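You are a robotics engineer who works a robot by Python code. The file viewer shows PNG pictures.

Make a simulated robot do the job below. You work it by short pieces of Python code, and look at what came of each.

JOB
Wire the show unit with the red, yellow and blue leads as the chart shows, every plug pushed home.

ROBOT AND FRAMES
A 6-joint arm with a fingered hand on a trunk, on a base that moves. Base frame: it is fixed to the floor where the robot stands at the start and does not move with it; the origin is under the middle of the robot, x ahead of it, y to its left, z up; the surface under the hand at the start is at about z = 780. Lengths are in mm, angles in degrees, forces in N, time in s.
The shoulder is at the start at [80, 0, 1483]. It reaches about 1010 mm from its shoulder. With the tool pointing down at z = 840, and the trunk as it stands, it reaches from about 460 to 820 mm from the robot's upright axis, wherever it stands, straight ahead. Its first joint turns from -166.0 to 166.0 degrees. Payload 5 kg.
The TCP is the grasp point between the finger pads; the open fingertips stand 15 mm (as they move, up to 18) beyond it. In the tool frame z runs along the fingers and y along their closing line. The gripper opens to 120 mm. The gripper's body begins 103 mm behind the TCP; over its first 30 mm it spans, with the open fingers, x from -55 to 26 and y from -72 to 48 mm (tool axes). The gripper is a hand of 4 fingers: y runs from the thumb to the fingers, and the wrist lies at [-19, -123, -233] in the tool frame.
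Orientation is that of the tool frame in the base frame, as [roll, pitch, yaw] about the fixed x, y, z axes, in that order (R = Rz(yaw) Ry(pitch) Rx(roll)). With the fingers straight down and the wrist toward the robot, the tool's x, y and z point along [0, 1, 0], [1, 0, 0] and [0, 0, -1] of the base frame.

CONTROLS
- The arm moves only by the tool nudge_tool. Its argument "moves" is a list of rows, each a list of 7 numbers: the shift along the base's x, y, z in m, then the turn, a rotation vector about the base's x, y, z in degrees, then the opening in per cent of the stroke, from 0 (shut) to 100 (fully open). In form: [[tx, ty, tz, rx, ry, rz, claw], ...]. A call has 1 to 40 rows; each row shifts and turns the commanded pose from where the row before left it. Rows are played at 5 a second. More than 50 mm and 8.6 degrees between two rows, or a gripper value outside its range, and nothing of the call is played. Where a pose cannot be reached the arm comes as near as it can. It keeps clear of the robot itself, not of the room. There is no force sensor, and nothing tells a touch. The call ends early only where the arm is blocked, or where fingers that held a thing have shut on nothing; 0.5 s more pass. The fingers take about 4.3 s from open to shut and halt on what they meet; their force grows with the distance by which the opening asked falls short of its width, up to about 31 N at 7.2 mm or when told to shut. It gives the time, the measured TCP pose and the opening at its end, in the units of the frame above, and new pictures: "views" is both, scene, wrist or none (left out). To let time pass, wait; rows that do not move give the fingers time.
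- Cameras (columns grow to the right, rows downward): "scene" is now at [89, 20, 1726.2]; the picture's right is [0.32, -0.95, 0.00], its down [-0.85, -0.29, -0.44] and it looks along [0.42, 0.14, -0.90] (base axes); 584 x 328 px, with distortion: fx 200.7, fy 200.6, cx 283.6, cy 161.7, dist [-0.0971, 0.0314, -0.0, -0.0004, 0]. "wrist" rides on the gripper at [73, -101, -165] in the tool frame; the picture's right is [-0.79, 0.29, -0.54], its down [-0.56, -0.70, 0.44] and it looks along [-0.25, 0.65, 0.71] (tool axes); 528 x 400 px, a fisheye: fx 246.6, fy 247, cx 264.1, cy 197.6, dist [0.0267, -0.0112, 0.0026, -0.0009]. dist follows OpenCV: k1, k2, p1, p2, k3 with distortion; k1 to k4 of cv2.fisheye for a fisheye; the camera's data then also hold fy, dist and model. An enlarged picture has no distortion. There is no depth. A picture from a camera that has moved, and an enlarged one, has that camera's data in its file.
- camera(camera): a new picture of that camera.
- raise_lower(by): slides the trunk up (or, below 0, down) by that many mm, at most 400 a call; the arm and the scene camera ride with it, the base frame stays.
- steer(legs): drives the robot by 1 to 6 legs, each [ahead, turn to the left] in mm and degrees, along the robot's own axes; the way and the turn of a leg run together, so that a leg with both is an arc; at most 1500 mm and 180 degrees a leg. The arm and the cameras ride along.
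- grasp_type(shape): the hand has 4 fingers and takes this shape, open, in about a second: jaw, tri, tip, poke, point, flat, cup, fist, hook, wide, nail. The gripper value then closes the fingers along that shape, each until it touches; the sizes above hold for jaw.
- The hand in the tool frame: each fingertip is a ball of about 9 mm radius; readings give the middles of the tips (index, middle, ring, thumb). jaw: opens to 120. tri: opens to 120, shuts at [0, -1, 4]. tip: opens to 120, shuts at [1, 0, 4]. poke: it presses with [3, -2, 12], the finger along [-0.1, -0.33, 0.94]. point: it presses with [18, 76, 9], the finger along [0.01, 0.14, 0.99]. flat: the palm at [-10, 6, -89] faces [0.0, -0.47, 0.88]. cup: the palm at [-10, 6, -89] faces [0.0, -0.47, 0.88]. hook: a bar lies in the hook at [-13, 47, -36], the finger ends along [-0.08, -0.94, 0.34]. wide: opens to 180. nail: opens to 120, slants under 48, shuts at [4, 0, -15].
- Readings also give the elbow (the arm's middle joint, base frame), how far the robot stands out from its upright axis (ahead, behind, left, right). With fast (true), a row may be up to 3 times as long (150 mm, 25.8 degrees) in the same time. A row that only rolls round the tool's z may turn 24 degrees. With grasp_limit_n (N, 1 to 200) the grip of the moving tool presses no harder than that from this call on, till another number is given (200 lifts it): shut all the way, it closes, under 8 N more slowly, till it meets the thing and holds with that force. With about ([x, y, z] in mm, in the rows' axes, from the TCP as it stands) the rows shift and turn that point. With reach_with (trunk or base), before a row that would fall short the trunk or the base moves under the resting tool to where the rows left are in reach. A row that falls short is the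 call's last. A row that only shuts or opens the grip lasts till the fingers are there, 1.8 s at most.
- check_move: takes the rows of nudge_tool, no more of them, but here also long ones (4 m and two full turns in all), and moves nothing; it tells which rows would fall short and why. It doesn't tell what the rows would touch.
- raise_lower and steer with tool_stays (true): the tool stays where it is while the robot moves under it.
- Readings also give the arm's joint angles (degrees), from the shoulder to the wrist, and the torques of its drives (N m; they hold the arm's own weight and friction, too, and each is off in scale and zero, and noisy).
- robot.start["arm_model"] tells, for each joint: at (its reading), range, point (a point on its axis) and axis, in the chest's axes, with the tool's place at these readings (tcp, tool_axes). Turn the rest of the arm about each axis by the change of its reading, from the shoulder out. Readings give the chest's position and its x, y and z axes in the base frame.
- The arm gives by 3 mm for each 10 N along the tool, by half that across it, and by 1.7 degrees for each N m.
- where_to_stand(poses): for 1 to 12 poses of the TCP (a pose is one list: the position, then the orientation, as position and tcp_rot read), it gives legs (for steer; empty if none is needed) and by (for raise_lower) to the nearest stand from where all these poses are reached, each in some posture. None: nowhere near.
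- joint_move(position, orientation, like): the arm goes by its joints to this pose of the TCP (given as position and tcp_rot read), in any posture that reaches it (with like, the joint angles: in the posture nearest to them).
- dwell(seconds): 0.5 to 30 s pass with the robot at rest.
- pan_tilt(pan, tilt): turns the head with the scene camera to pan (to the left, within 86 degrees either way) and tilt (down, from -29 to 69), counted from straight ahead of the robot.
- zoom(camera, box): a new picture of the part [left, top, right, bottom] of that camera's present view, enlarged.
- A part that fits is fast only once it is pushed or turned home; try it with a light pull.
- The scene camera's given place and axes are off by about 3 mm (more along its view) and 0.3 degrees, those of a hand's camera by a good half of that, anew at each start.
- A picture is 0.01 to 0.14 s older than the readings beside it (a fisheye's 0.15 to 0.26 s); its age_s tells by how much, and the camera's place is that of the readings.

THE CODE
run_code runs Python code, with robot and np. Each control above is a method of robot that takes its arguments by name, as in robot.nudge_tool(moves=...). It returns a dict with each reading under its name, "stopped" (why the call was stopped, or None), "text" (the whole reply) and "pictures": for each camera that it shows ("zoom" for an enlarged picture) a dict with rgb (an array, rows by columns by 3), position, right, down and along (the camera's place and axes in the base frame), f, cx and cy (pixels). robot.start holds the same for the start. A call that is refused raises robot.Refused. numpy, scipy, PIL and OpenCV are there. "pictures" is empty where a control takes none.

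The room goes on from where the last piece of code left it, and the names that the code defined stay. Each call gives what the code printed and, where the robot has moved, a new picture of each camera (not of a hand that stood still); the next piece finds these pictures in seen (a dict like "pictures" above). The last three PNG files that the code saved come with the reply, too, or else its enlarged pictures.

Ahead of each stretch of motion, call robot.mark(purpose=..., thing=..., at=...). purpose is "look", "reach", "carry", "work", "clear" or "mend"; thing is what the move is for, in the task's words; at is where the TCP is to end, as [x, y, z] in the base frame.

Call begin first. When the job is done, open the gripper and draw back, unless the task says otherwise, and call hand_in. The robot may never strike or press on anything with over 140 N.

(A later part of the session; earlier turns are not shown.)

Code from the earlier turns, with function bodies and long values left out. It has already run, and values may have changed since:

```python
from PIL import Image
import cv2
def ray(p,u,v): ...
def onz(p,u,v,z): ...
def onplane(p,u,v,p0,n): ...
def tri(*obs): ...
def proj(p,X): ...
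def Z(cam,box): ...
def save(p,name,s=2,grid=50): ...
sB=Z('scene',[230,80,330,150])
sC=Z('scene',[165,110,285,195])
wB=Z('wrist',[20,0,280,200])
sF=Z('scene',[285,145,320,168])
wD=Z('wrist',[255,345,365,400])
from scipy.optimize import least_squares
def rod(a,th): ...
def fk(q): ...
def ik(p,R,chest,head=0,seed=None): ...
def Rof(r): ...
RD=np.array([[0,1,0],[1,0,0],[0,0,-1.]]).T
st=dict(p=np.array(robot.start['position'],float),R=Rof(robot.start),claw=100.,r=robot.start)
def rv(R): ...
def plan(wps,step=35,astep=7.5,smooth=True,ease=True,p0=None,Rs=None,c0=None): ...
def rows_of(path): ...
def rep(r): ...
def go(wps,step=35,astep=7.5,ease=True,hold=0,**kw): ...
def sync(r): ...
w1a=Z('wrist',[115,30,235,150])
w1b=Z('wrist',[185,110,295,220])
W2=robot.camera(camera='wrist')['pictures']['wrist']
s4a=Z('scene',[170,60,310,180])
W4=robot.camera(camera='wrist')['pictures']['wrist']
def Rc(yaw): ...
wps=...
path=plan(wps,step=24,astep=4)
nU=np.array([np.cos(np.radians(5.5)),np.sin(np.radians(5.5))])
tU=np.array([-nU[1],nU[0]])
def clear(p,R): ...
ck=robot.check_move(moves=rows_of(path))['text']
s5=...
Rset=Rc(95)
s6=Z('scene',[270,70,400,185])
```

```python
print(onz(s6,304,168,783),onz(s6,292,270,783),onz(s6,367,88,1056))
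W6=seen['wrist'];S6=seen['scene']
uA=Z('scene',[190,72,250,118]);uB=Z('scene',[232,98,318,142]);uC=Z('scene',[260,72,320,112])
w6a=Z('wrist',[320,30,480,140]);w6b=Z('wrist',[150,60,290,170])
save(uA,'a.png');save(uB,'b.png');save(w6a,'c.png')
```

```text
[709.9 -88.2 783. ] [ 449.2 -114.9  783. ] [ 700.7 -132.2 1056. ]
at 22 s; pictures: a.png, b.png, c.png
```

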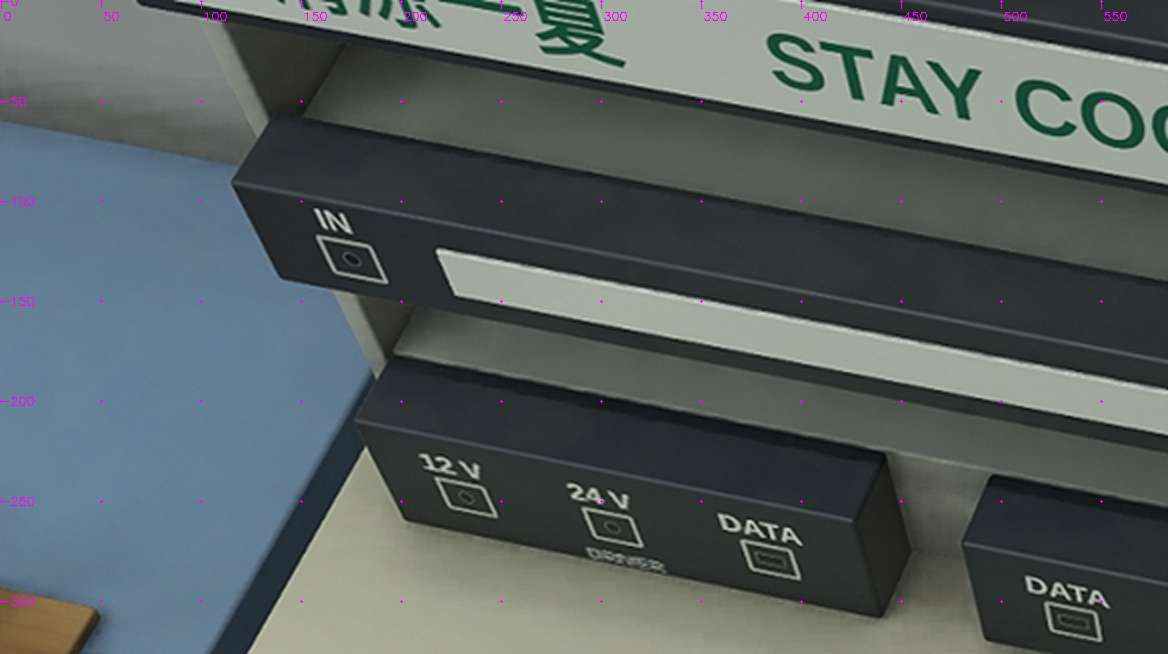

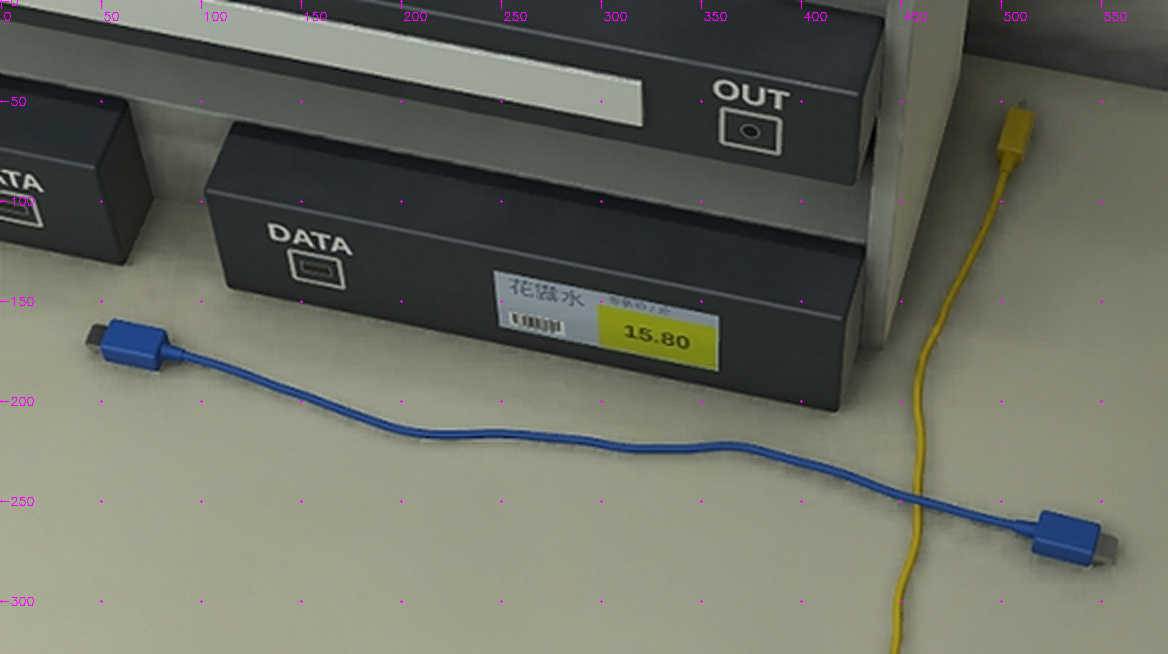

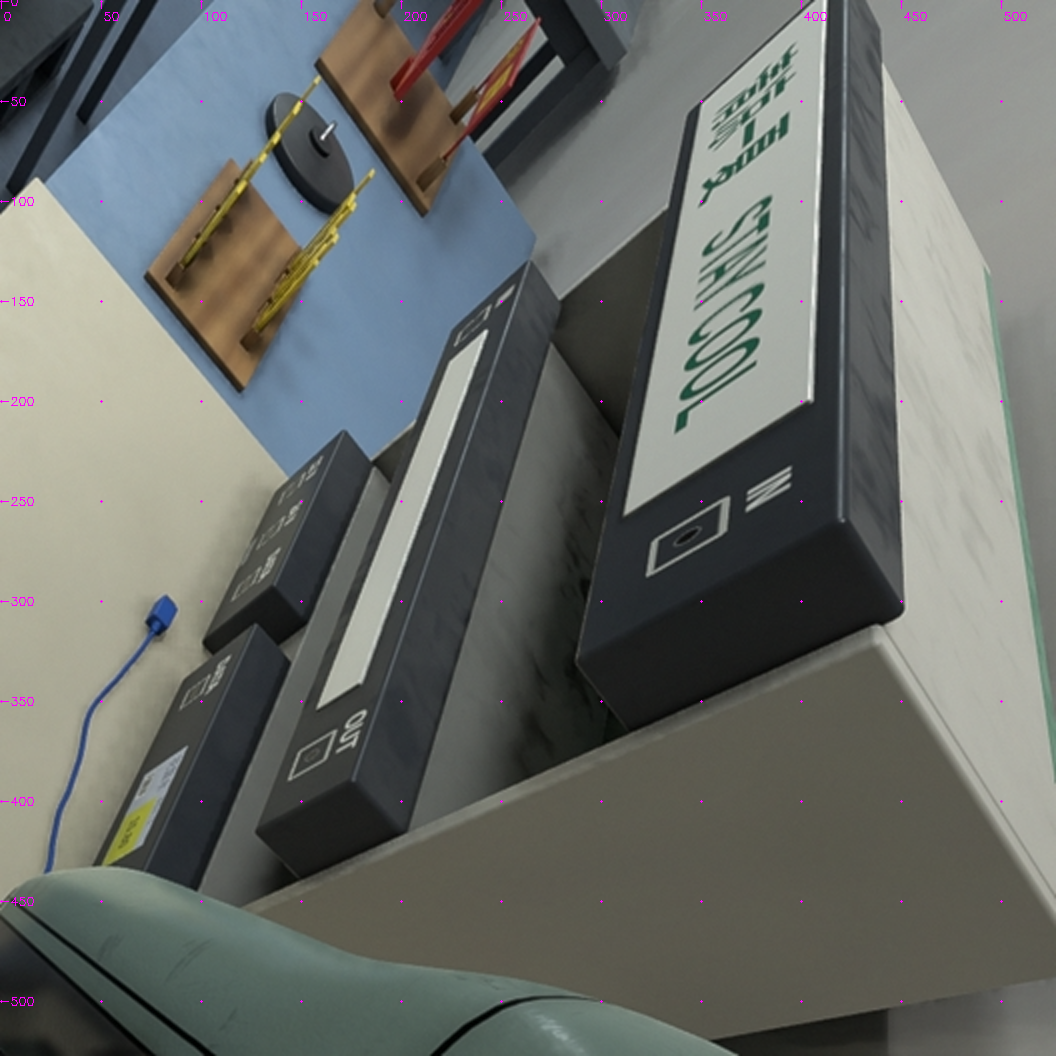

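```python
print('hdrIN',tri((s6,156,49),(sB,263.5,107),(w6a,343.5,268)))
print('LBOUT',tri((uB,375,65.5),(sB,269.5,208.5),(w6a,156,377.5)))
print('LBIN',tri((uA,175.5,129.5),(wB,201,266),(w6a,236.5,163),(W4,140,38.5)))
print('24V',tri((uA,306,263.5),(w1a,282,305.5),(w6a,134.5,266)))
print('D1',tri((uA,385.5,279.5),(w1a,397,407.5),(w6a,123.5,293)))
print('D2',tri((uA,536.5,310.5),(w1b,358,283.5),(w6a,97.5,344.5)))
print('drv bottom R',tri((uA,440,308),(w1b,150,138),(w6a,102,323)))
print('blueL',tri((uB,66.5,171),(W2,207.5,159),(w6a,80.5,307)))
print('blueR',onz(uB,533,268,786))
print('tabNL',tri((sC,9,250),(w6a,18,89),(s4a,127,250)))
print('hdr top right',tri((sB,312,82),(w6a,421,260)),'side top',tri((sB,337,56),(w6a,438,320)))
```

```text
hdrIN (array([ 621.4,  241.8, 1105.9]), array([1.1, 0.2, 1.3]))
LBOUT (array([621.8, 242.3, 958. ]), array([0.7, 0.4, 1.1]))
LBIN (array([584.9, 750.3, 959.9]), array([3.6, 2.8, 0.5, 1.1]))
24V (array([589.9, 676.6, 810.8]), array([2.6, 3. , 1. ]))
D1 (array([598. , 597.7, 809.1]), array([2.8, 1.8, 1.2]))
D2 (array([606.7, 447.4, 811.7]), array([2.6, 2.5, 1.2]))
drv bottom R (array([604.3, 549.7, 779. ]), array([2.7, 1.2, 1.6]))
blueL (array([557.3, 523.9, 785.1]), array([2.1, 2.4, 1.6]))
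blueR [590.3  79.7 786. ]
tabNL (array([235.1, 804.8, 780.3]), array([1.5, 1.6, 0. ]))
hdr top right (array([ 627.2,  198.6, 1144.4]), array([0.1, 0.1])) side top (array([ 666.7,  189. , 1139.8]), array([0.1, 0.1]))
at 22 s; pictures: none, as the robot has not moved
```

```python
UP=np.array([0,0,1.])
def Rg(psi,th,roll=0):
    a=np.array([np.cos(np.radians(psi)),np.sin(np.radians(psi)),0]);t=np.radians(th)
    x=np.cos(t)*a+np.sin(t)*UP;z=np.sin(t)*a-np.cos(t)*UP
    return rod(a,roll)@np.array([x,np.cross(z,x),z]).T
Pset=st['p'].copy()
wps=[(Pset+[-3,32,62],Rset,40),([470,-20,1095],Rc(70),60),([420,200,1030],Rg(110,10),90),([440,330,960],Rg(100,25),100)]
print(robot.check_move(moves=rows_of(plan(wps)))['text'])
robot.mark(purpose='clear',thing='chart, set aside while wiring',at=(Pset+[-3,32,62]).tolist())
r=robot.nudge_tool(moves=[[0,0,0,0,0,0,30]]);st['claw']=30;rep(r)
r=go(wps[:1],step=25)
s7=Z('scene',[270,70,400,185]);save(s7,'a.png')
```

```text
every row is in reach
fingertips at the last pose, as now bent (base frame): [[447.0, 339.0, 959.0], [452.0, 319.0, 948.0], [457.0, 298.0, 945.0], [432.0, 327.0, 956.0]]
t 23.5 stop None pos [508.9, -174.9, 1020.8] err [-3.1 -3.9 -2.2] rerr [ 0.  -0.2 -0.2] open 35.9
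 q [17.8, 50.2, 0.0, 39.3, 15.8, -95.9, -112.1] tq [0.63, 29.46, -2.21, 9.32, 0.85, -0.27, -0.28]
 tips [[8.1, 27.3, 5.2], [-15.4, 27.1, 5.0], [-36.6, 28.0, 0.2], [-0.1, -27.7, 3.6]] chest [-192.3, 0.0, 1555.9] base [-193.5, 2.1, 0.2]
t 25.0 stop None pos [508.4, -140.6, 1082.2] err [-0.6 -1.6 -2.8] rerr [ 0.  -0.2 -0.2] open 46.1
 q [15.2, 47.4, 0.0, 55.2, 16.9, -107.8, -105.7] tq [0.67, 28.71, -2.09, 8.59, 0.7, -0.04, -0.36]
 tips [[8.1, 33.8, 4.7], [-13.8, 33.4, 5.5], [-36.7, 33.7, 0.9], [0.4, -33.8, 4.3]] chest [-192.4, 0.0, 1555.9] base [-193.5, 2.1, 0.2]
at 25 s; pictures: scene, wrist, a.png
```

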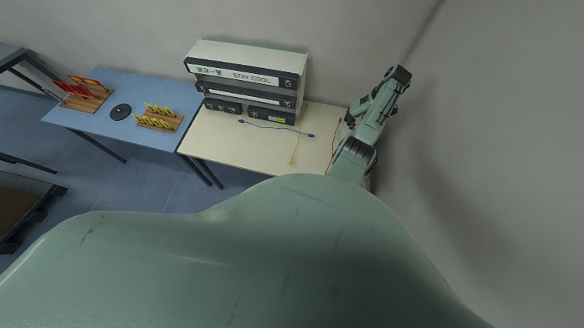

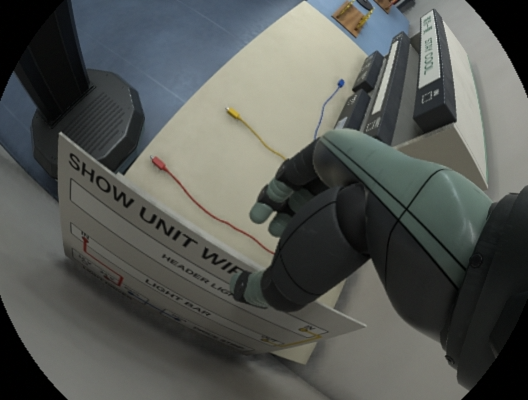

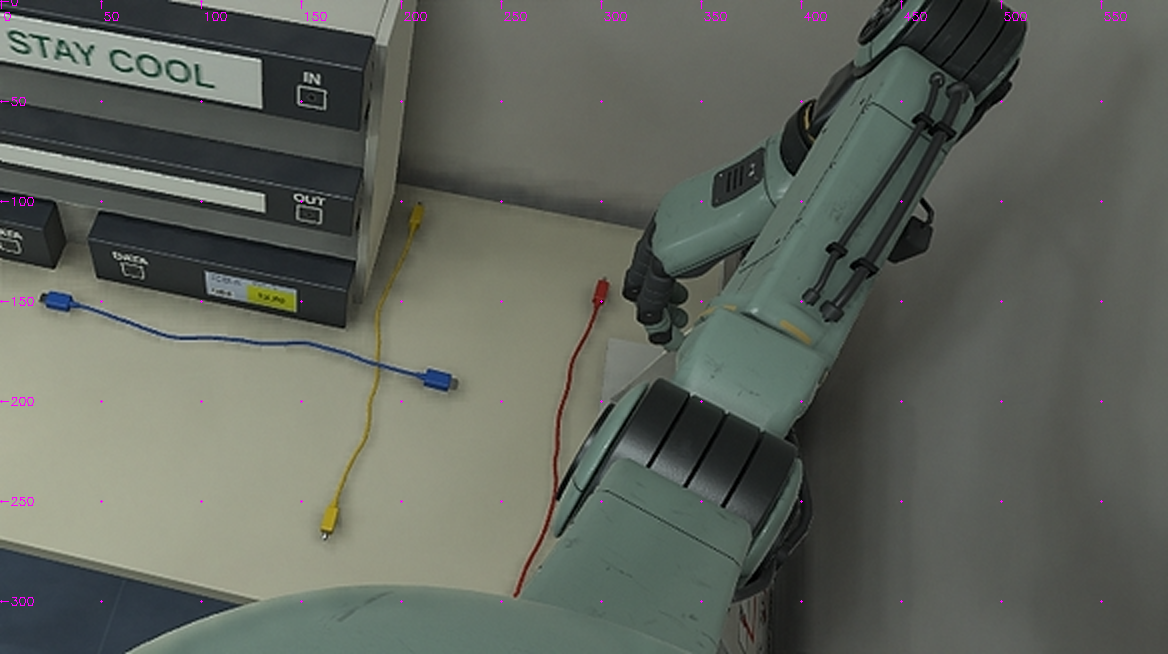

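```python
robot.mark(purpose='reach',thing='blue lead, left plug',at=[557,524,793])
r=go([([500,-80,1100],Rc(92),60),([470,40,1060],rod([0,0,1],80)@rod([0,1,0],8)@RD,100)])
r=robot.grasp_type(shape='tip');rep(r)
W8=robot.camera(camera='wrist')['pictures']['wrist'];S8=robot.camera(camera='scene')['pictures']['scene']
u,v=proj(S8,st['p']+[0,0,50])[0]
s8=Z('scene',[u-45,v-28,u+45,v+28]);save(s8,'a.png');w8=Z('wrist',[190,110,420,350]);save(w8,'b.png')
```

```text
t 27.0 stop None pos [467.6, 36.4, 1059.3] err [-2.4 -3.6 -0.7] rerr [-0.1  0.4  0.1] open 93.1
 q [5.1, 32.8, 0.0, 76.0, 29.8, -104.4, -76.5] tq [0.65, 24.54, -1.93, 9.43, 1.37, 0.25, -0.26]
 tips [[8.2, 53.9, 4.6], [-15.1, 55.3, 5.1], [-36.2, 54.8, 1.4], [-0.4, -54.5, 4.6]] chest [-192.1, 0.3, 1555.9] base [-193.5, 2.1, 0.2]
t 28.0 stop None pos [467.5, 36.0, 1059.7] err [-2.5 -4.  -0.3] rerr [-0.   0.3  0.1] open 115.9
 q [5.2, 32.8, 0.0, 76.0, 29.8, -104.4, -76.5] tq [0.48, 23.82, -1.63, 8.95, 1.13, 0.26, -0.32]
 tips [[1.0, 65.0, 4.3], [-12.5, -3.9, -53.8], [-32.9, -9.2, -62.4], [0.1, -70.5, 1.8]] chest [-192.4, 0.1, 1555.9] base [-193.5, 2.1, 0.2]
at 28 s; pictures: scene, wrist, a.png, b.png
```

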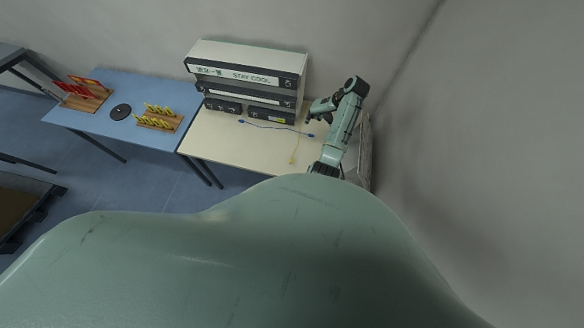

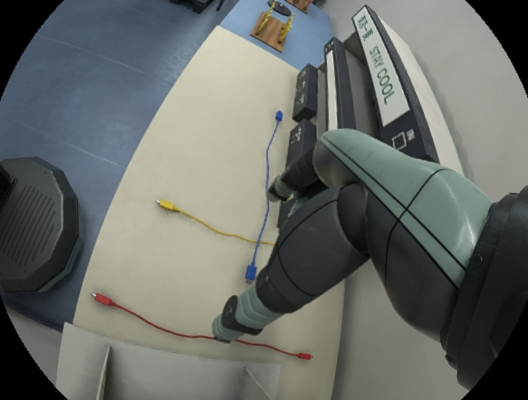

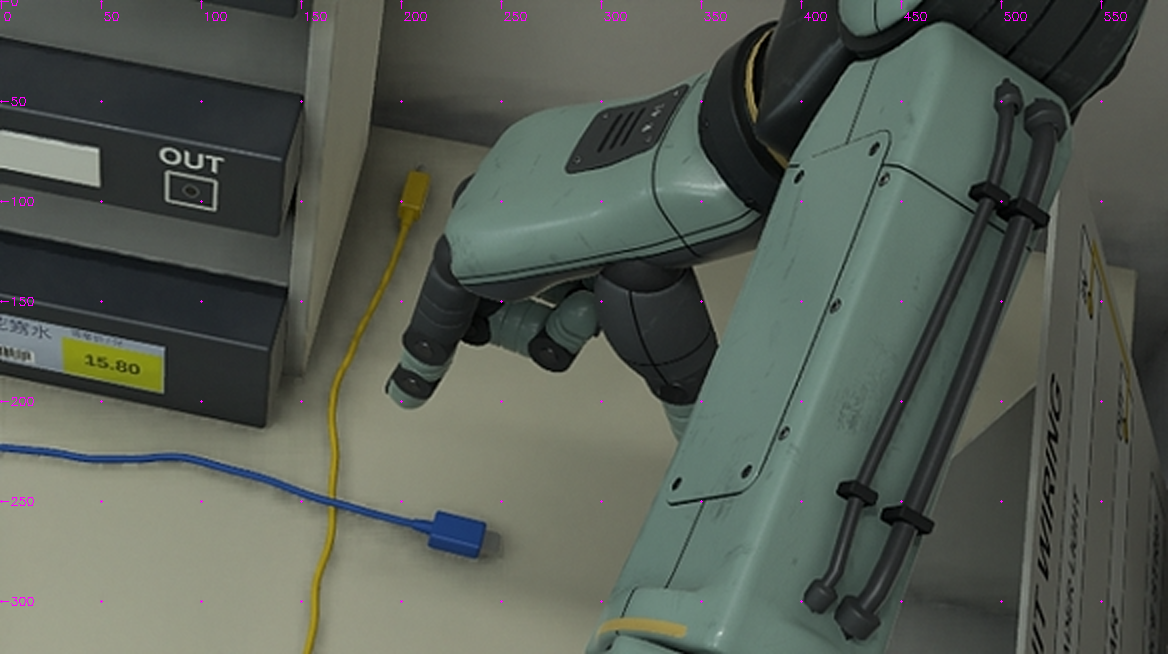

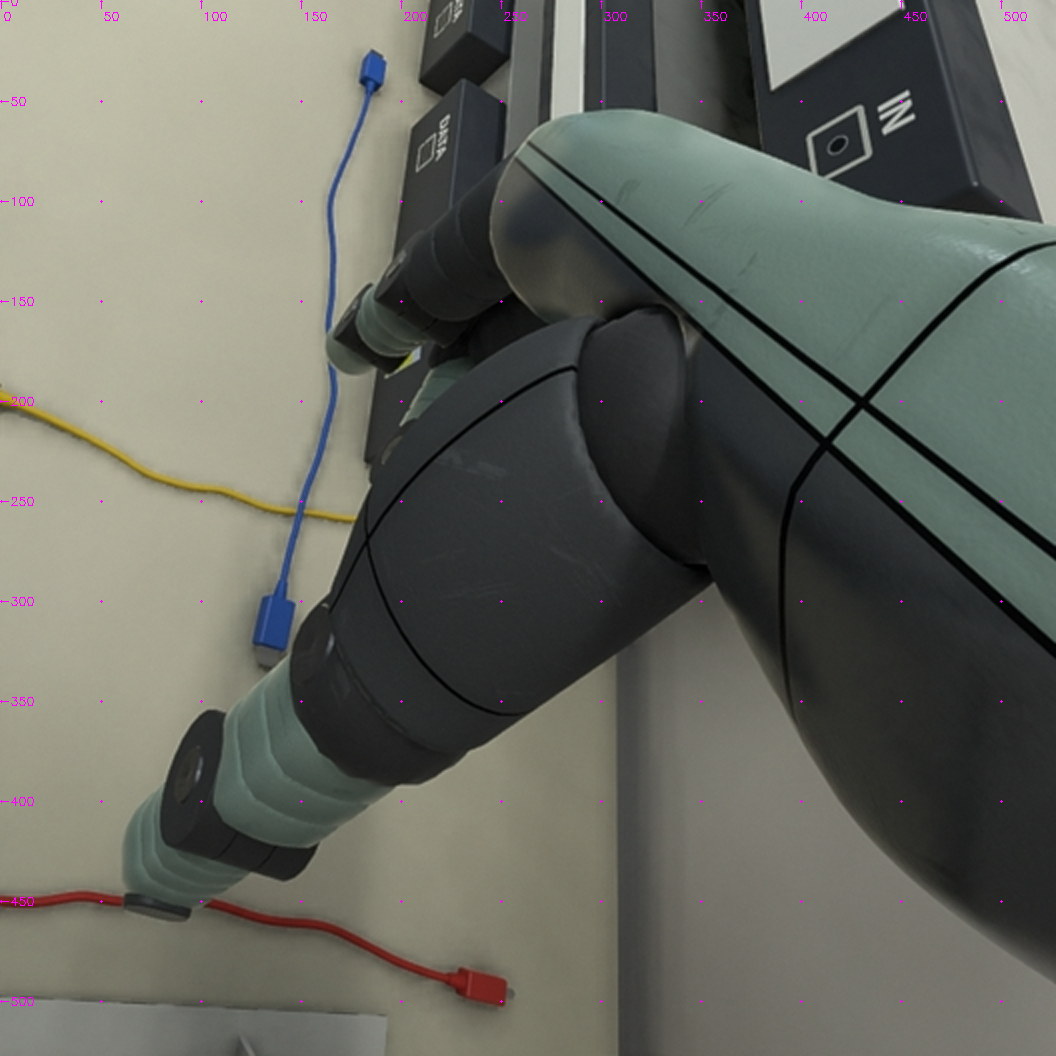

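```python
def totool(X,r=None):
    r=r or st['r'];return Rof(r).T@(np.array(X)-np.array(r['position']))
def fromtool(x,r=None):
    r=r or st['r'];return Rof(r)@np.array(x,float)+np.array(r['position'])
for n,a,b in [('PIP',(212,173),(196,135)),('DIP',(205,191),(173,158)),('mDIP',(274,175),(196,224)),('thMCP',(338,194),(155,318))]:
    X,e=tri((s8,*a),(w8,*b));print(n,totool(X),e)
def zoomat(cam,X,half,P=None):
    P=P or robot.camera(camera=cam)['pictures'][cam]
    u,v=proj(P,X)[0];hv=half if cam=='wrist' else half*328/584
    return Z(cam,[u-half,v-hv,u+half,v+hv])
pb=zoomat('wrist',[590,80,786],22,W8);py=zoomat('wrist',[389,141,786],22,W8);pr=zoomat('wrist',[346,-62,786],22,W8)
save(pb,'a.png');save(py,'b.png');save(pr,'c.png')
print(pb['f'],py['f'],pr['f'])
```

```text
PIP [ 19.5  52.2 -40.5] [0.9 0.9]
DIP [ 14.9  60.9 -10.7] [1.1 1.1]
mDIP [  4.9   6.6 -41.1] [1.9 1.9]
thMCP [ 22.7 -50.8 -65. ] [1. 1.]
1969.7 1969.7 1508.4
at 28 s; pictures: a.png, b.png, c.png
```

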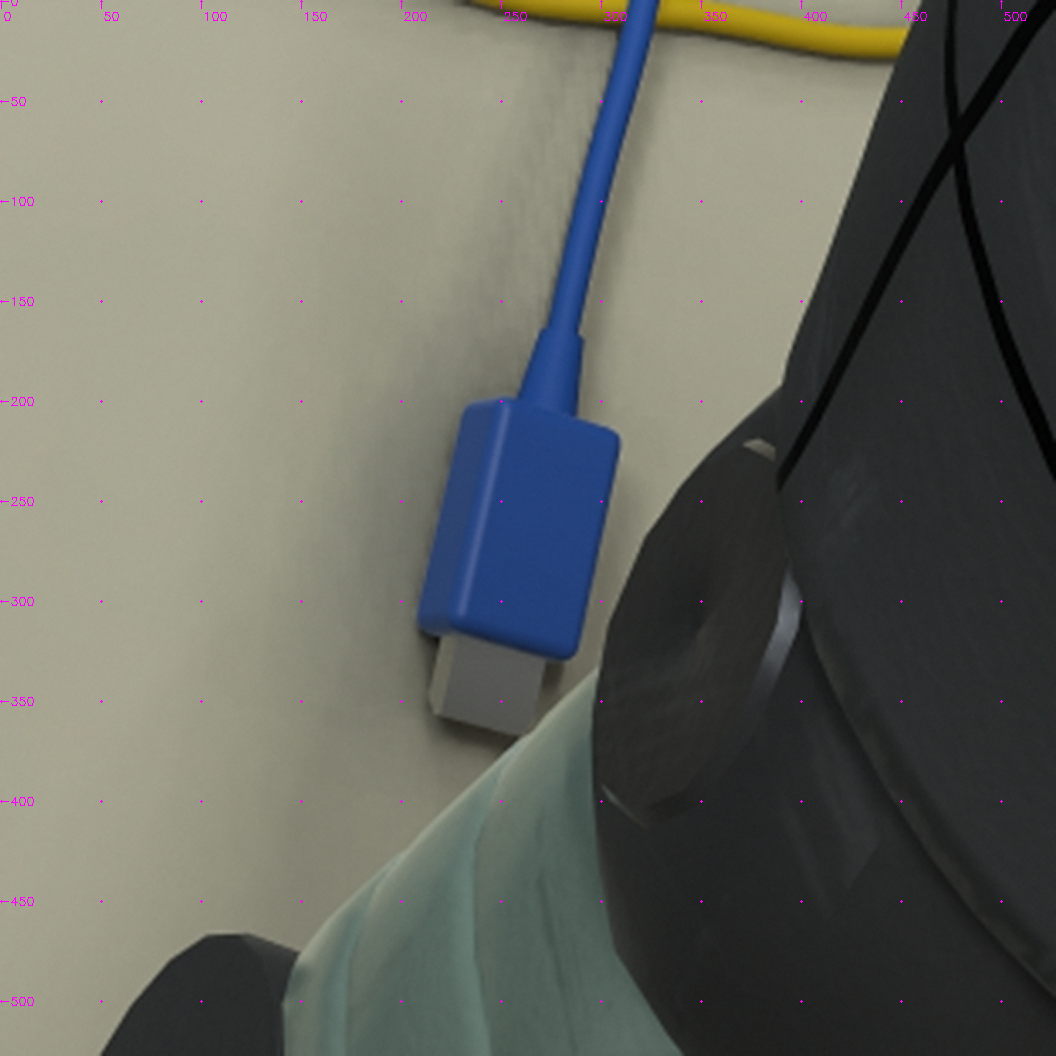

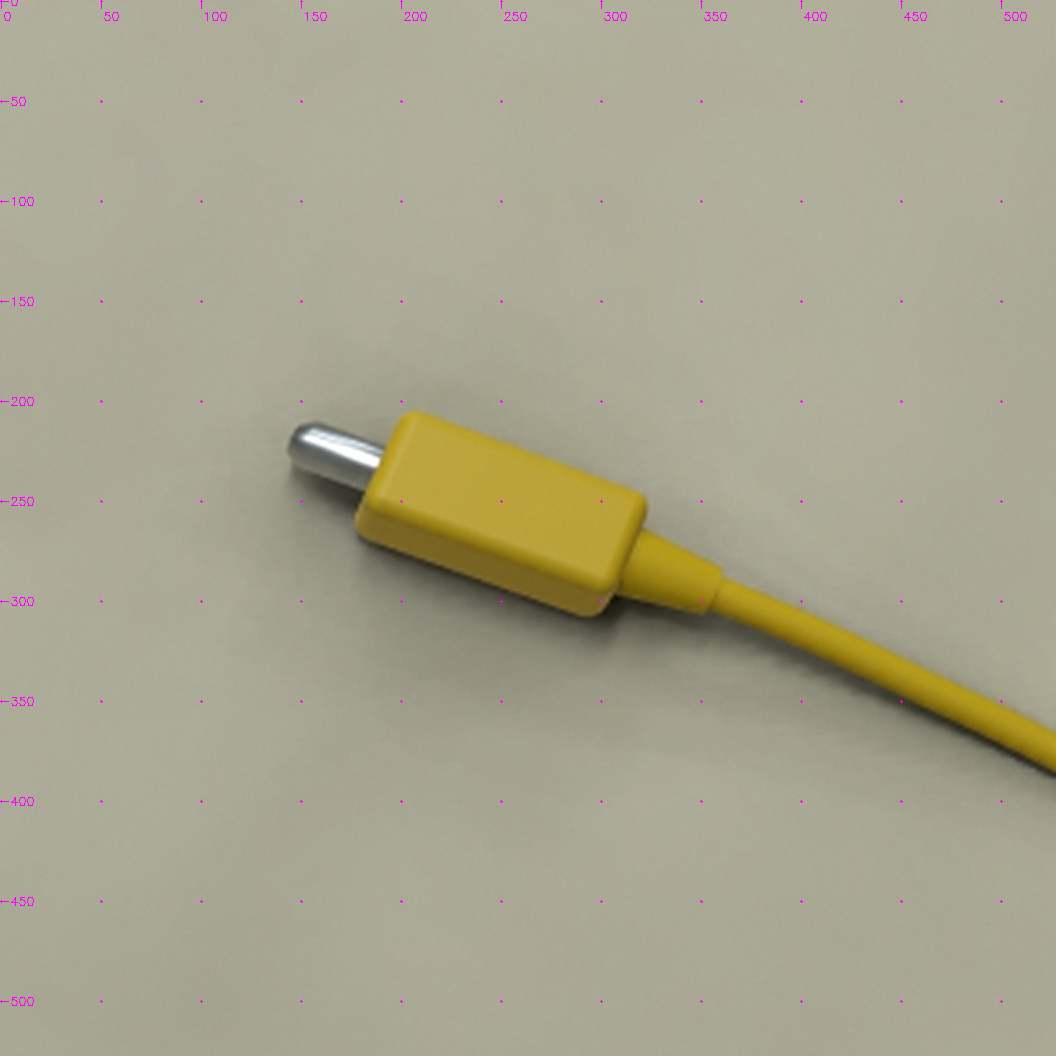

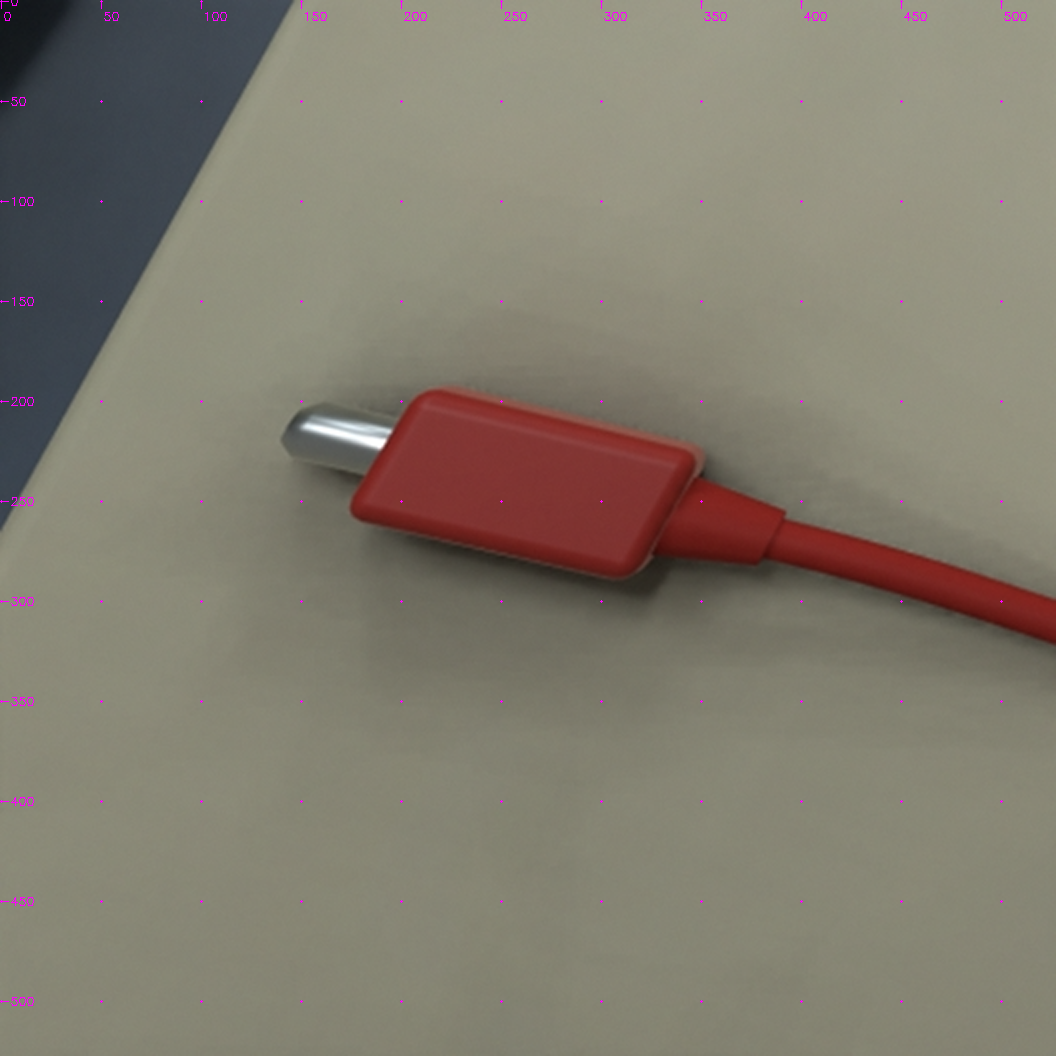

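```python
from scipy.spatial import ConvexHull
from scipy.ndimage import map_coordinates,gaussian_filter
def fib(n):
    i=np.arange(n)+.5;ph=np.arccos(1-2*i/n);th=np.pi*(1+5**.5)*i
    return np.c_[np.cos(th)*np.sin(ph),np.sin(th)*np.sin(ph),np.cos(ph)]
SPH=fib(240)
SG=np.array([[a,b,c] for a in(-1,1) for b in(-1,1) for c in(-1,1)])
def body_pts(D):
    h=np.array([D['L'],D['W'],D['H']])/2-D['r']
    return ((SG*h)[:,None,:]+D['r']*SPH[None]).reshape(-1,3)
def tip_pts(D):
    x0=D['L']/2;x1=x0+D['l'];out=[]
    for x,s in((x0,0),(x1-D['c'],0),(x1,D['k'])):
        if D['round']:
            t=np.linspace(0,2*np.pi,40,endpoint=False);out.append(np.c_[np.full(40,x),(D['w']/2-s)*np.cos(t),(D['w']/2-s)*np.sin(t)])
        else: out.append(np.array([[x,a*(D['w']/2-s),b*(D['h']/2-s)] for a in(-1,1) for b in(-1,1)]))
    return np.vstack(out)
def hull2(p,X):
    uv=proj(p,X);H=ConvexHull(uv);return uv[H.vertices],H.equations
def sdist(eq,q): return (q@eq[:,:2].T+eq[:,2]).max(1)
def samples(poly,ds=3):
    Q=np.vstack([poly,poly[:1]]);l=np.r_[0,np.cumsum(np.linalg.norm(np.diff(Q,axis=0),axis=1))]
    s=np.arange(0,l[-1],ds);f=lambda s:np.c_[np.interp(s%l[-1],l,Q[:,0]),np.interp(s%l[-1],l,Q[:,1])]
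    t=f(s+1)-f(s-1);t/=np.linalg.norm(t,axis=1)[:,None];return f(s),np.c_[t[:,1],-t[:,0]]
def iscol(c,col):
    r,g,b=c[...,0],c[...,1],c[...,2]
    if col=='blue': return (b>1.6*r)&(b>1.25*g)
    if col=='red': return (r>1.5*g)&(r>1.5*b)
    return (r>1.7*b)&(g>1.45*b)&(r<1.5*g)
def look(im,q): return np.stack([map_coordinates(im[...,k],[q[...,1],q[...,0]],order=1,mode='nearest') for k in range(3)],-1)
def edges(p,D,c,R,col,rng,excl=(),usetip=True):
    im=gaussian_filter(p['rgb'].astype(float),(.6,.6,0))
    pb_,eb=hull2(p,body_pts(D)@R.T+c);pt_,et=hull2(p,tip_pts(D)@R.T+c)
    t=np.linspace(0,2*np.pi,16);rel=np.vstack([np.c_[np.full(16,-D['L']/2-a),b*np.cos(t),b*np.sin(t)] for a,b in((0,4.6),(12,3.5))])
    _,er=hull2(p,rel@R.T+c);out=[]
    for k,poly in enumerate((pb_,pt_)):
        q,n=samples(poly);s=np.arange(-rng,rng+.01,.25)
        Qs=q[:,None]+s[None,:,None]*n[:,None]
        g=np.linalg.norm(look(im,Qs+n[:,None]*.8)-look(im,Qs-n[:,None]*.8),axis=-1)
        if k==0:
            g=g*(iscol(look(im,Qs-n[:,None]*3.5),col)&~iscol(look(im,Qs+n[:,None]*3.5),col))
        j=(g*np.exp(-(s/rng)**2/2)).argmax(1);e=Qs[np.arange(len(q)),j];ok=(g[np.arange(len(q)),j]>8)&(j>0)&(j<len(s)-1)
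        if k==0: ok&=(sdist(er,q)>2)
        else: ok&=(sdist(eb,q)>4)&usetip
        ok&=(q.min(1)>4)&(q[:,0]<im.shape[1]-5)&(q[:,1]<im.shape[0]-5)
        for poly_ in excl: ok&=np.array([cv2.pointPolygonTest(np.array(poly_,np.float32),(float(a),float(b)),False)<0 for a,b in q])
        out.append(e[ok])
    return out
def draw(p,D,c,R,E=None,name='a.png',s=2,extra=()):
    im=cv2.resize(np.ascontiguousarray(p['rgb']),None,fx=s,fy=s,interpolation=cv2.INTER_CUBIC)
    im=(255*(im/255.)**.8).astype(np.uint8)
    T=lambda q:np.round(((np.array(q)+.5)*s-.5)*16).astype(np.int32)
    for X in (body_pts(D),tip_pts(D)): cv2.polylines(im,[T(hull2(p,X@R.T+c)[0])],True,(0,255,0),1,cv2.LINE_AA,4)
    for X in extra: cv2.polylines(im,[T(proj(p,X))],True,(0,255,255),1,cv2.LINE_AA,4)
    if E:
        for e in np.vstack(E): cv2.circle(im,tuple(map(int,T(e))),20,(255,0,255),-1,cv2.LINE_AA,4)
    if name: Image.fromarray(im).save(name)
    return im
def resid(p,D,c,R,E):
    return np.r_[sdist(hull2(p,body_pts(D)@R.T+c)[1],E[0]),sdist(hull2(p,tip_pts(D)@R.T+c)[1],E[1])]
ZT=780.
def fit_table(views,D,free=(),rngs=(14,7,3,2)):
    # views: [pic,col,x,y,psi]; each view has its own x,y,psi
    x=np.r_[[D[k] for k in free],np.ravel([v[2:5] for v in views])].astype(float);nf=len(free)
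    def un(x):
        D2=dict(D);D2.update(zip(free,x[:nf]));return D2,[(np.r_[a[:2],ZT+D2['H']/2],rod(UP,a[2])) for a in x[nf:].reshape(-1,3)]
    for it,rng in enumerate(rngs):
        D2,ps=un(x);Es=[edges(v[0],D2,*q,v[1],rng) for v,q in zip(views,ps)];xp=x.copy()
        def f(x):
            D2,ps=un(x);return np.concatenate([resid(v[0],D2,*q,E) for v,q,E in zip(views,ps,Es)]+[(x[:nf]-xp[:nf])*(100 if it==0 else .5)])
        s=least_squares(f,x,loss='soft_l1' if it<2 else 'cauchy',f_scale=.6,diff_step=None,max_nfev=30);x=s.x
    D2,ps=un(x);print('med res',np.median(np.abs(s.fun)).round(2),len(s.fun),x[nf:].reshape(-1,3).round(1).tolist())
    return D2,ps,Es
def init(p,a,b):
    A=onz(p,*a,786);B=onz(p,*b,786);return [A[0],A[1],np.degrees(np.arctan2(B[1]-A[1],B[0]-A[0]))]
DR=dict(L=30,W=14,H=12,r=1.5,l=10,w=5.5,h=5.5,c=1.5,k=1.,round=True)
DB=dict(L=28,W=20,H=12,r=1.5,l=10,w=14,h=5,c=1.5,k=.8,round=False)
VR=[[py,'yellow',*init(py,(250,256),(148,221))],[pr,'red',*init(pr,(262,241),(145,214))],[wD,'red',*init(wD,(398,451),(398,520))],[wD,'yellow',*init(wD,(91,188),(81,252))]]
DR,ps,Es=fit_table(VR,DR,free=('L','W','H','r','l','w'));print({k:round(float(v),2) for k,v in DR.items()})
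draw(py,DR,*ps[0],Es[0],'a.png');draw(pr,DR,*ps[1],Es[1],'b.png')
VB=[[pb,'blue',*init(pb,(259,264),(240,358))],[sF,'blue',*init(sF,(301,164),(364,180))]]
DB,ps,Es=fit_table(VB,DB,free=('L','W','r','l','w'));print({k:round(float(v),2) for k,v in DB.items()})
draw(pb,DB,*ps[0],Es[0],'c.png');
```

```text
med res 0.24 486 [[384.4, 139.9, -177.1], [341.0, -64.3, 179.4], [346.4, -59.2, -182.0], [389.5, 143.2, -177.6]]
{'L': 27.96, 'W': 12.43, 'H': 13.12, 'r': 1.73, 'l': 9.35, 'w': 4.27, 'h': 5.5, 'c': 1.5, 'k': 1.0, 'round': 1.0}
med res 0.18 252 [[589.0, 79.2, -88.2], [589.5, 78.9, -88.1]]
{'L': 27.09, 'W': 17.92, 'H': 12.0, 'r': 1.85, 'l': 10.13, 'w': 11.91, 'h': 5.0, 'c': 1.5, 'k': 0.8, 'round': 0.0}
at 28 s; pictures: a.png, b.png, c.png
```

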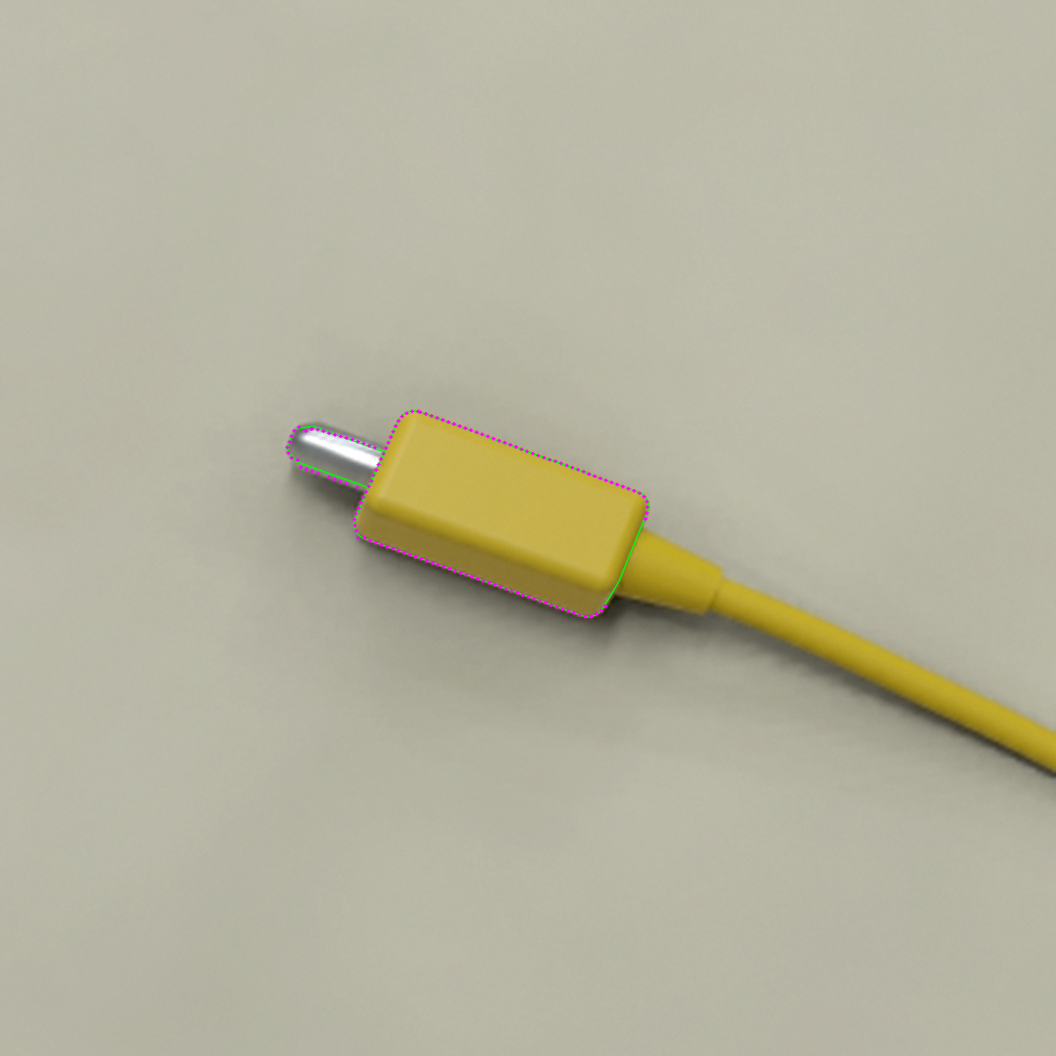

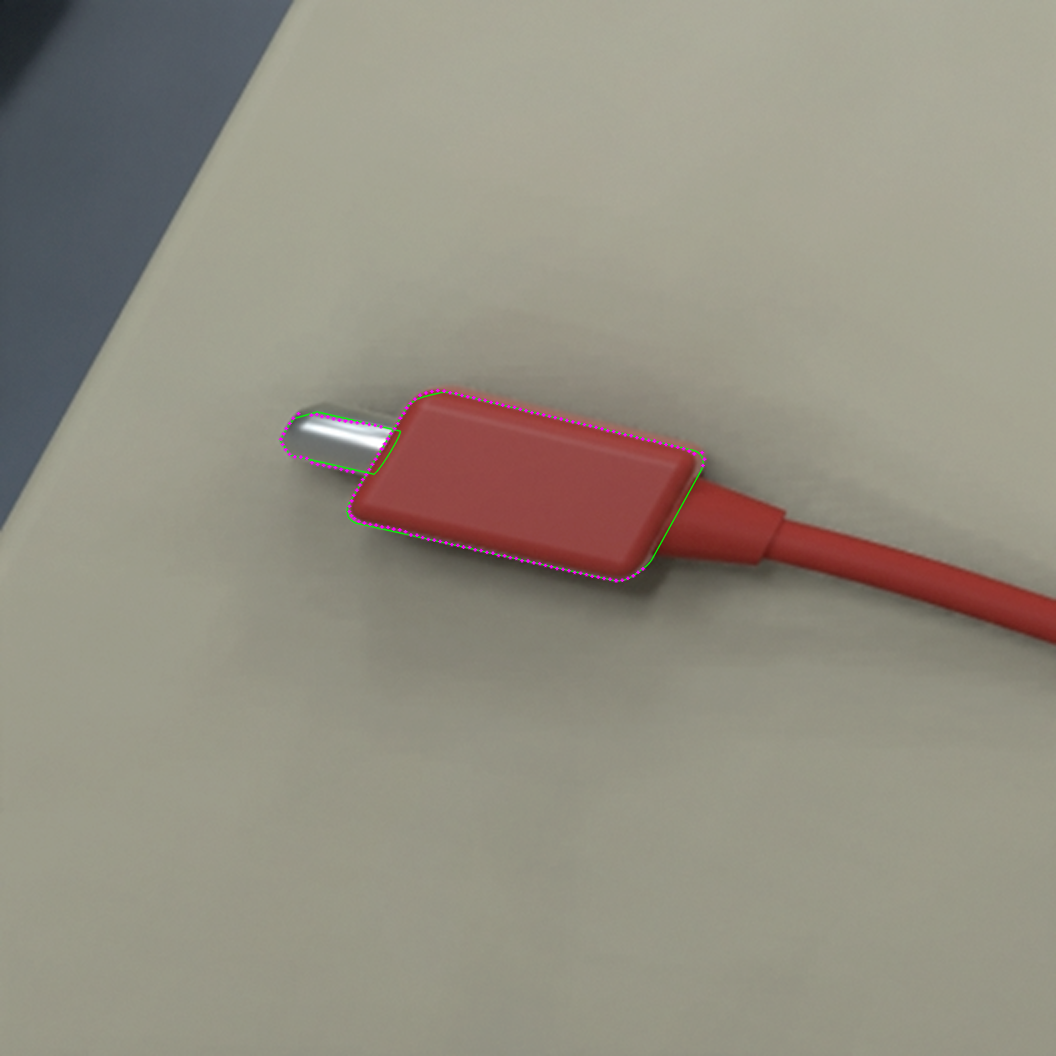

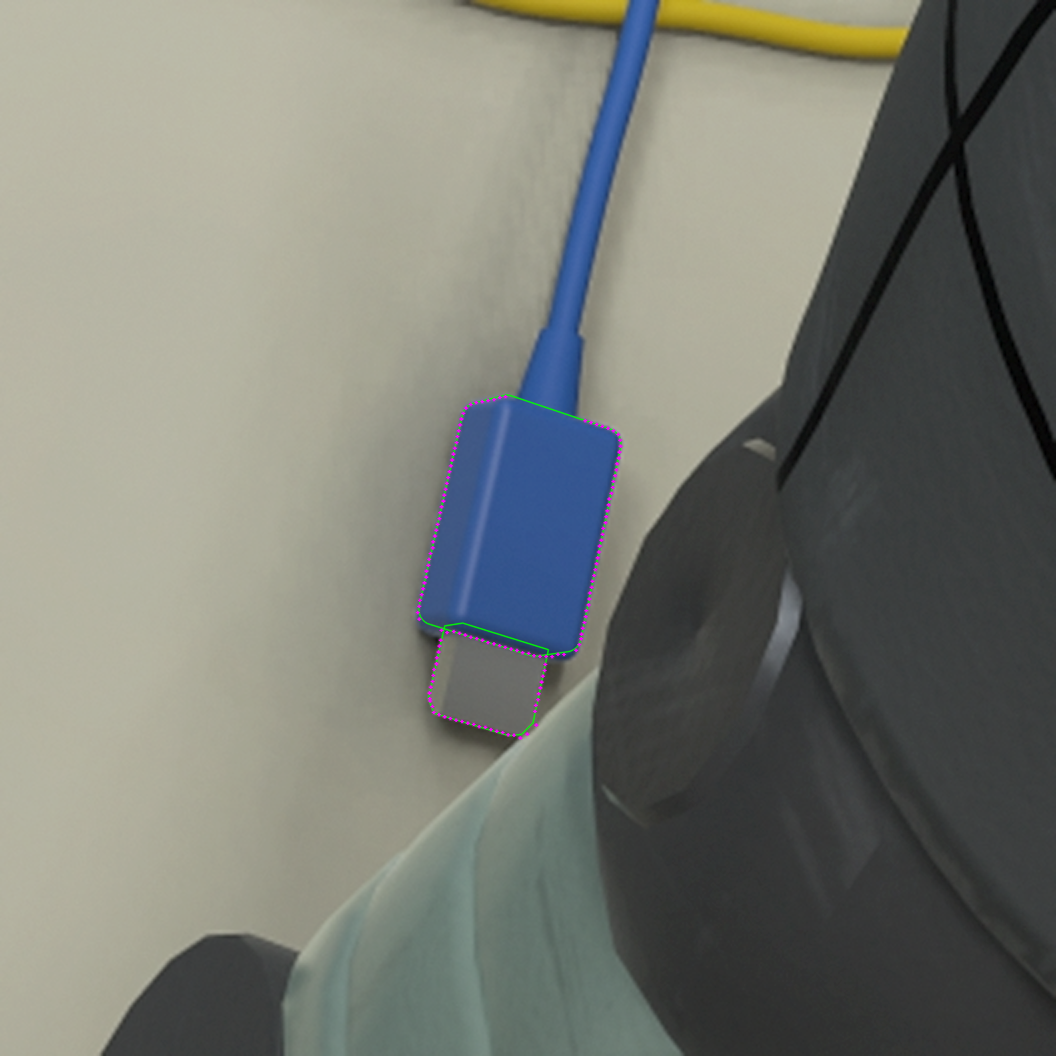

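```python
DR.update(L=28,W=12.7,H=12.7,r=1.7,l=9.5,w=5.5);DB.update(L=28,W=18,H=12,r=1.7,l=9.5,w=12,h=4.5)
r=go([([430,200,1020],Rg(125,15),60),([460,400,930],Rg(98,33),27)])
print(robot.check_move(moves=[[0,0,0,0,0,0,27]])['text'])
r=robot.steer(legs=[[15,80],[325,-55]],tool_stays=True);rep(r);print(r['stands out'],r['elbow'])
```

```text
t 31.5 stop None pos [459.9, 398.9, 929.1] err [-0.1 -1.1 -0.9] rerr [-0.   0.2  0.2] open 35.6
 q [-27.0, 23.2, 0.0, 59.4, 20.9, -38.0, 18.8] tq [-0.12, 23.02, -1.87, 10.16, 0.51, 1.73, -0.25]
 tips [[2.6, 22.7, 4.7], [-11.9, -4.1, -57.1], [-31.6, -8.5, -66.5], [1.1, -25.2, 3.2]] chest [-192.2, 0.4, 1555.8] base [-193.5, 2.1, 0.2]
every row is in reach
fingertips at the last pose, as now bent (base frame): [[480.0, 405.0, 926.0], [460.0, 357.0, 970.0], [459.0, 334.0, 967.0], [433.0, 397.0, 926.0]]
t 50.7 stop None pos [450.8, 412.0, 929.3] err [-9.2 12.  -0.7] rerr [-0.2 -0.3  1.8] open 32.5
 q [31.9, -15.4, 0.0, 105.3, 41.7, -63.2, -16.3] tq [0.19, 5.32, -1.63, 10.31, 1.49, 0.79, -0.36]
 tips [[1.2, 25.5, 5.4], [-12.7, -5.4, -55.1], [-33.7, -8.0, -65.3], [0.0, -25.6, 4.3]] chest [13.6, 252.4, 1554.8] base [13.2, 251.5, 24.5]
[518.0, 296.0, 338.0, 338.0] [15.9, 296.2, 1151.0]
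at 51 s; pictures: scene, wrist
```

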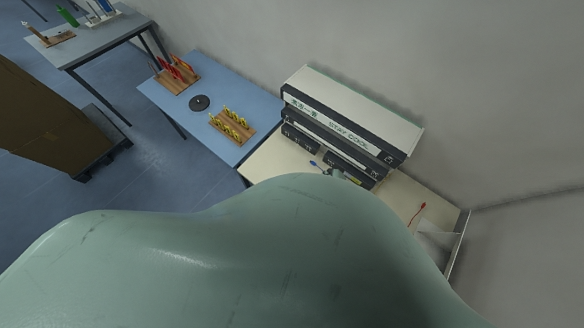

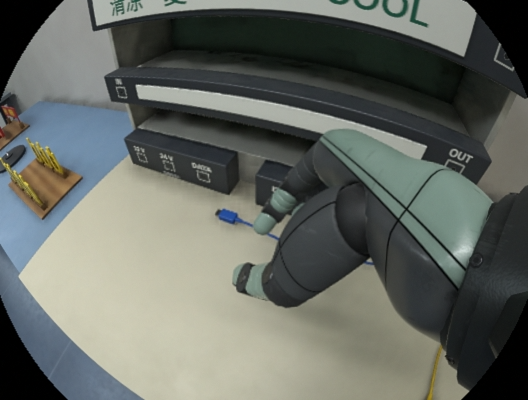

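```python
sync(r)
robot.mark(purpose='reach',thing='blue lead, left plug',at=[557,524,793])
r=robot.raise_lower(by=-185,tool_stays=True);rep(r)
robot.mark(purpose='look',thing='show unit',at=r['position'])
r=robot.pan_tilt(pan=-12,tilt=55);sync(r)
SOCK=dict(hdr=[622,242,1106],out=[622,242,958],lbin=[585,750,958],v24=[590,677,811],v12=[585,752,811],d1=[597,598,811],d2=[607,447,812])
W9=robot.camera(camera='wrist')['pictures']['wrist'];S9=r['pictures']['scene']
z9={k:zoomat('wrist',SOCK[k],22,W9) for k in ('d1','v24','v12','lbin')}
z9s={k:zoomat('scene',SOCK[k],30,S9) for k in SOCK}
pb9=zoomat('wrist',[557,524,786],30,W9)
save(z9['d1'],'a.png');save(z9['v24'],'b.png');save(pb9,'c.png')
```

```text
t 53.9 stop None pos [449.5, 413.5, 931.2] err [-1.3  1.5  1.9] rerr [0. 0. 0.] open 32.5
 q [31.9, -10.8, 0.0, 133.5, 36.4, -88.9, 4.7] tq [1.0, 7.43, -1.63, 9.05, 1.3, 1.46, -0.34]
 tips [[1.2, 25.5, 5.4], [-12.7, -5.4, -55.1], [-33.7, -8.0, -65.3], [0.0, -25.6, 4.3]] chest [13.5, 252.7, 1370.3] base [13.2, 251.5, 24.5]
at 55 s; pictures: scene, wrist, a.png, b.png, c.png
```

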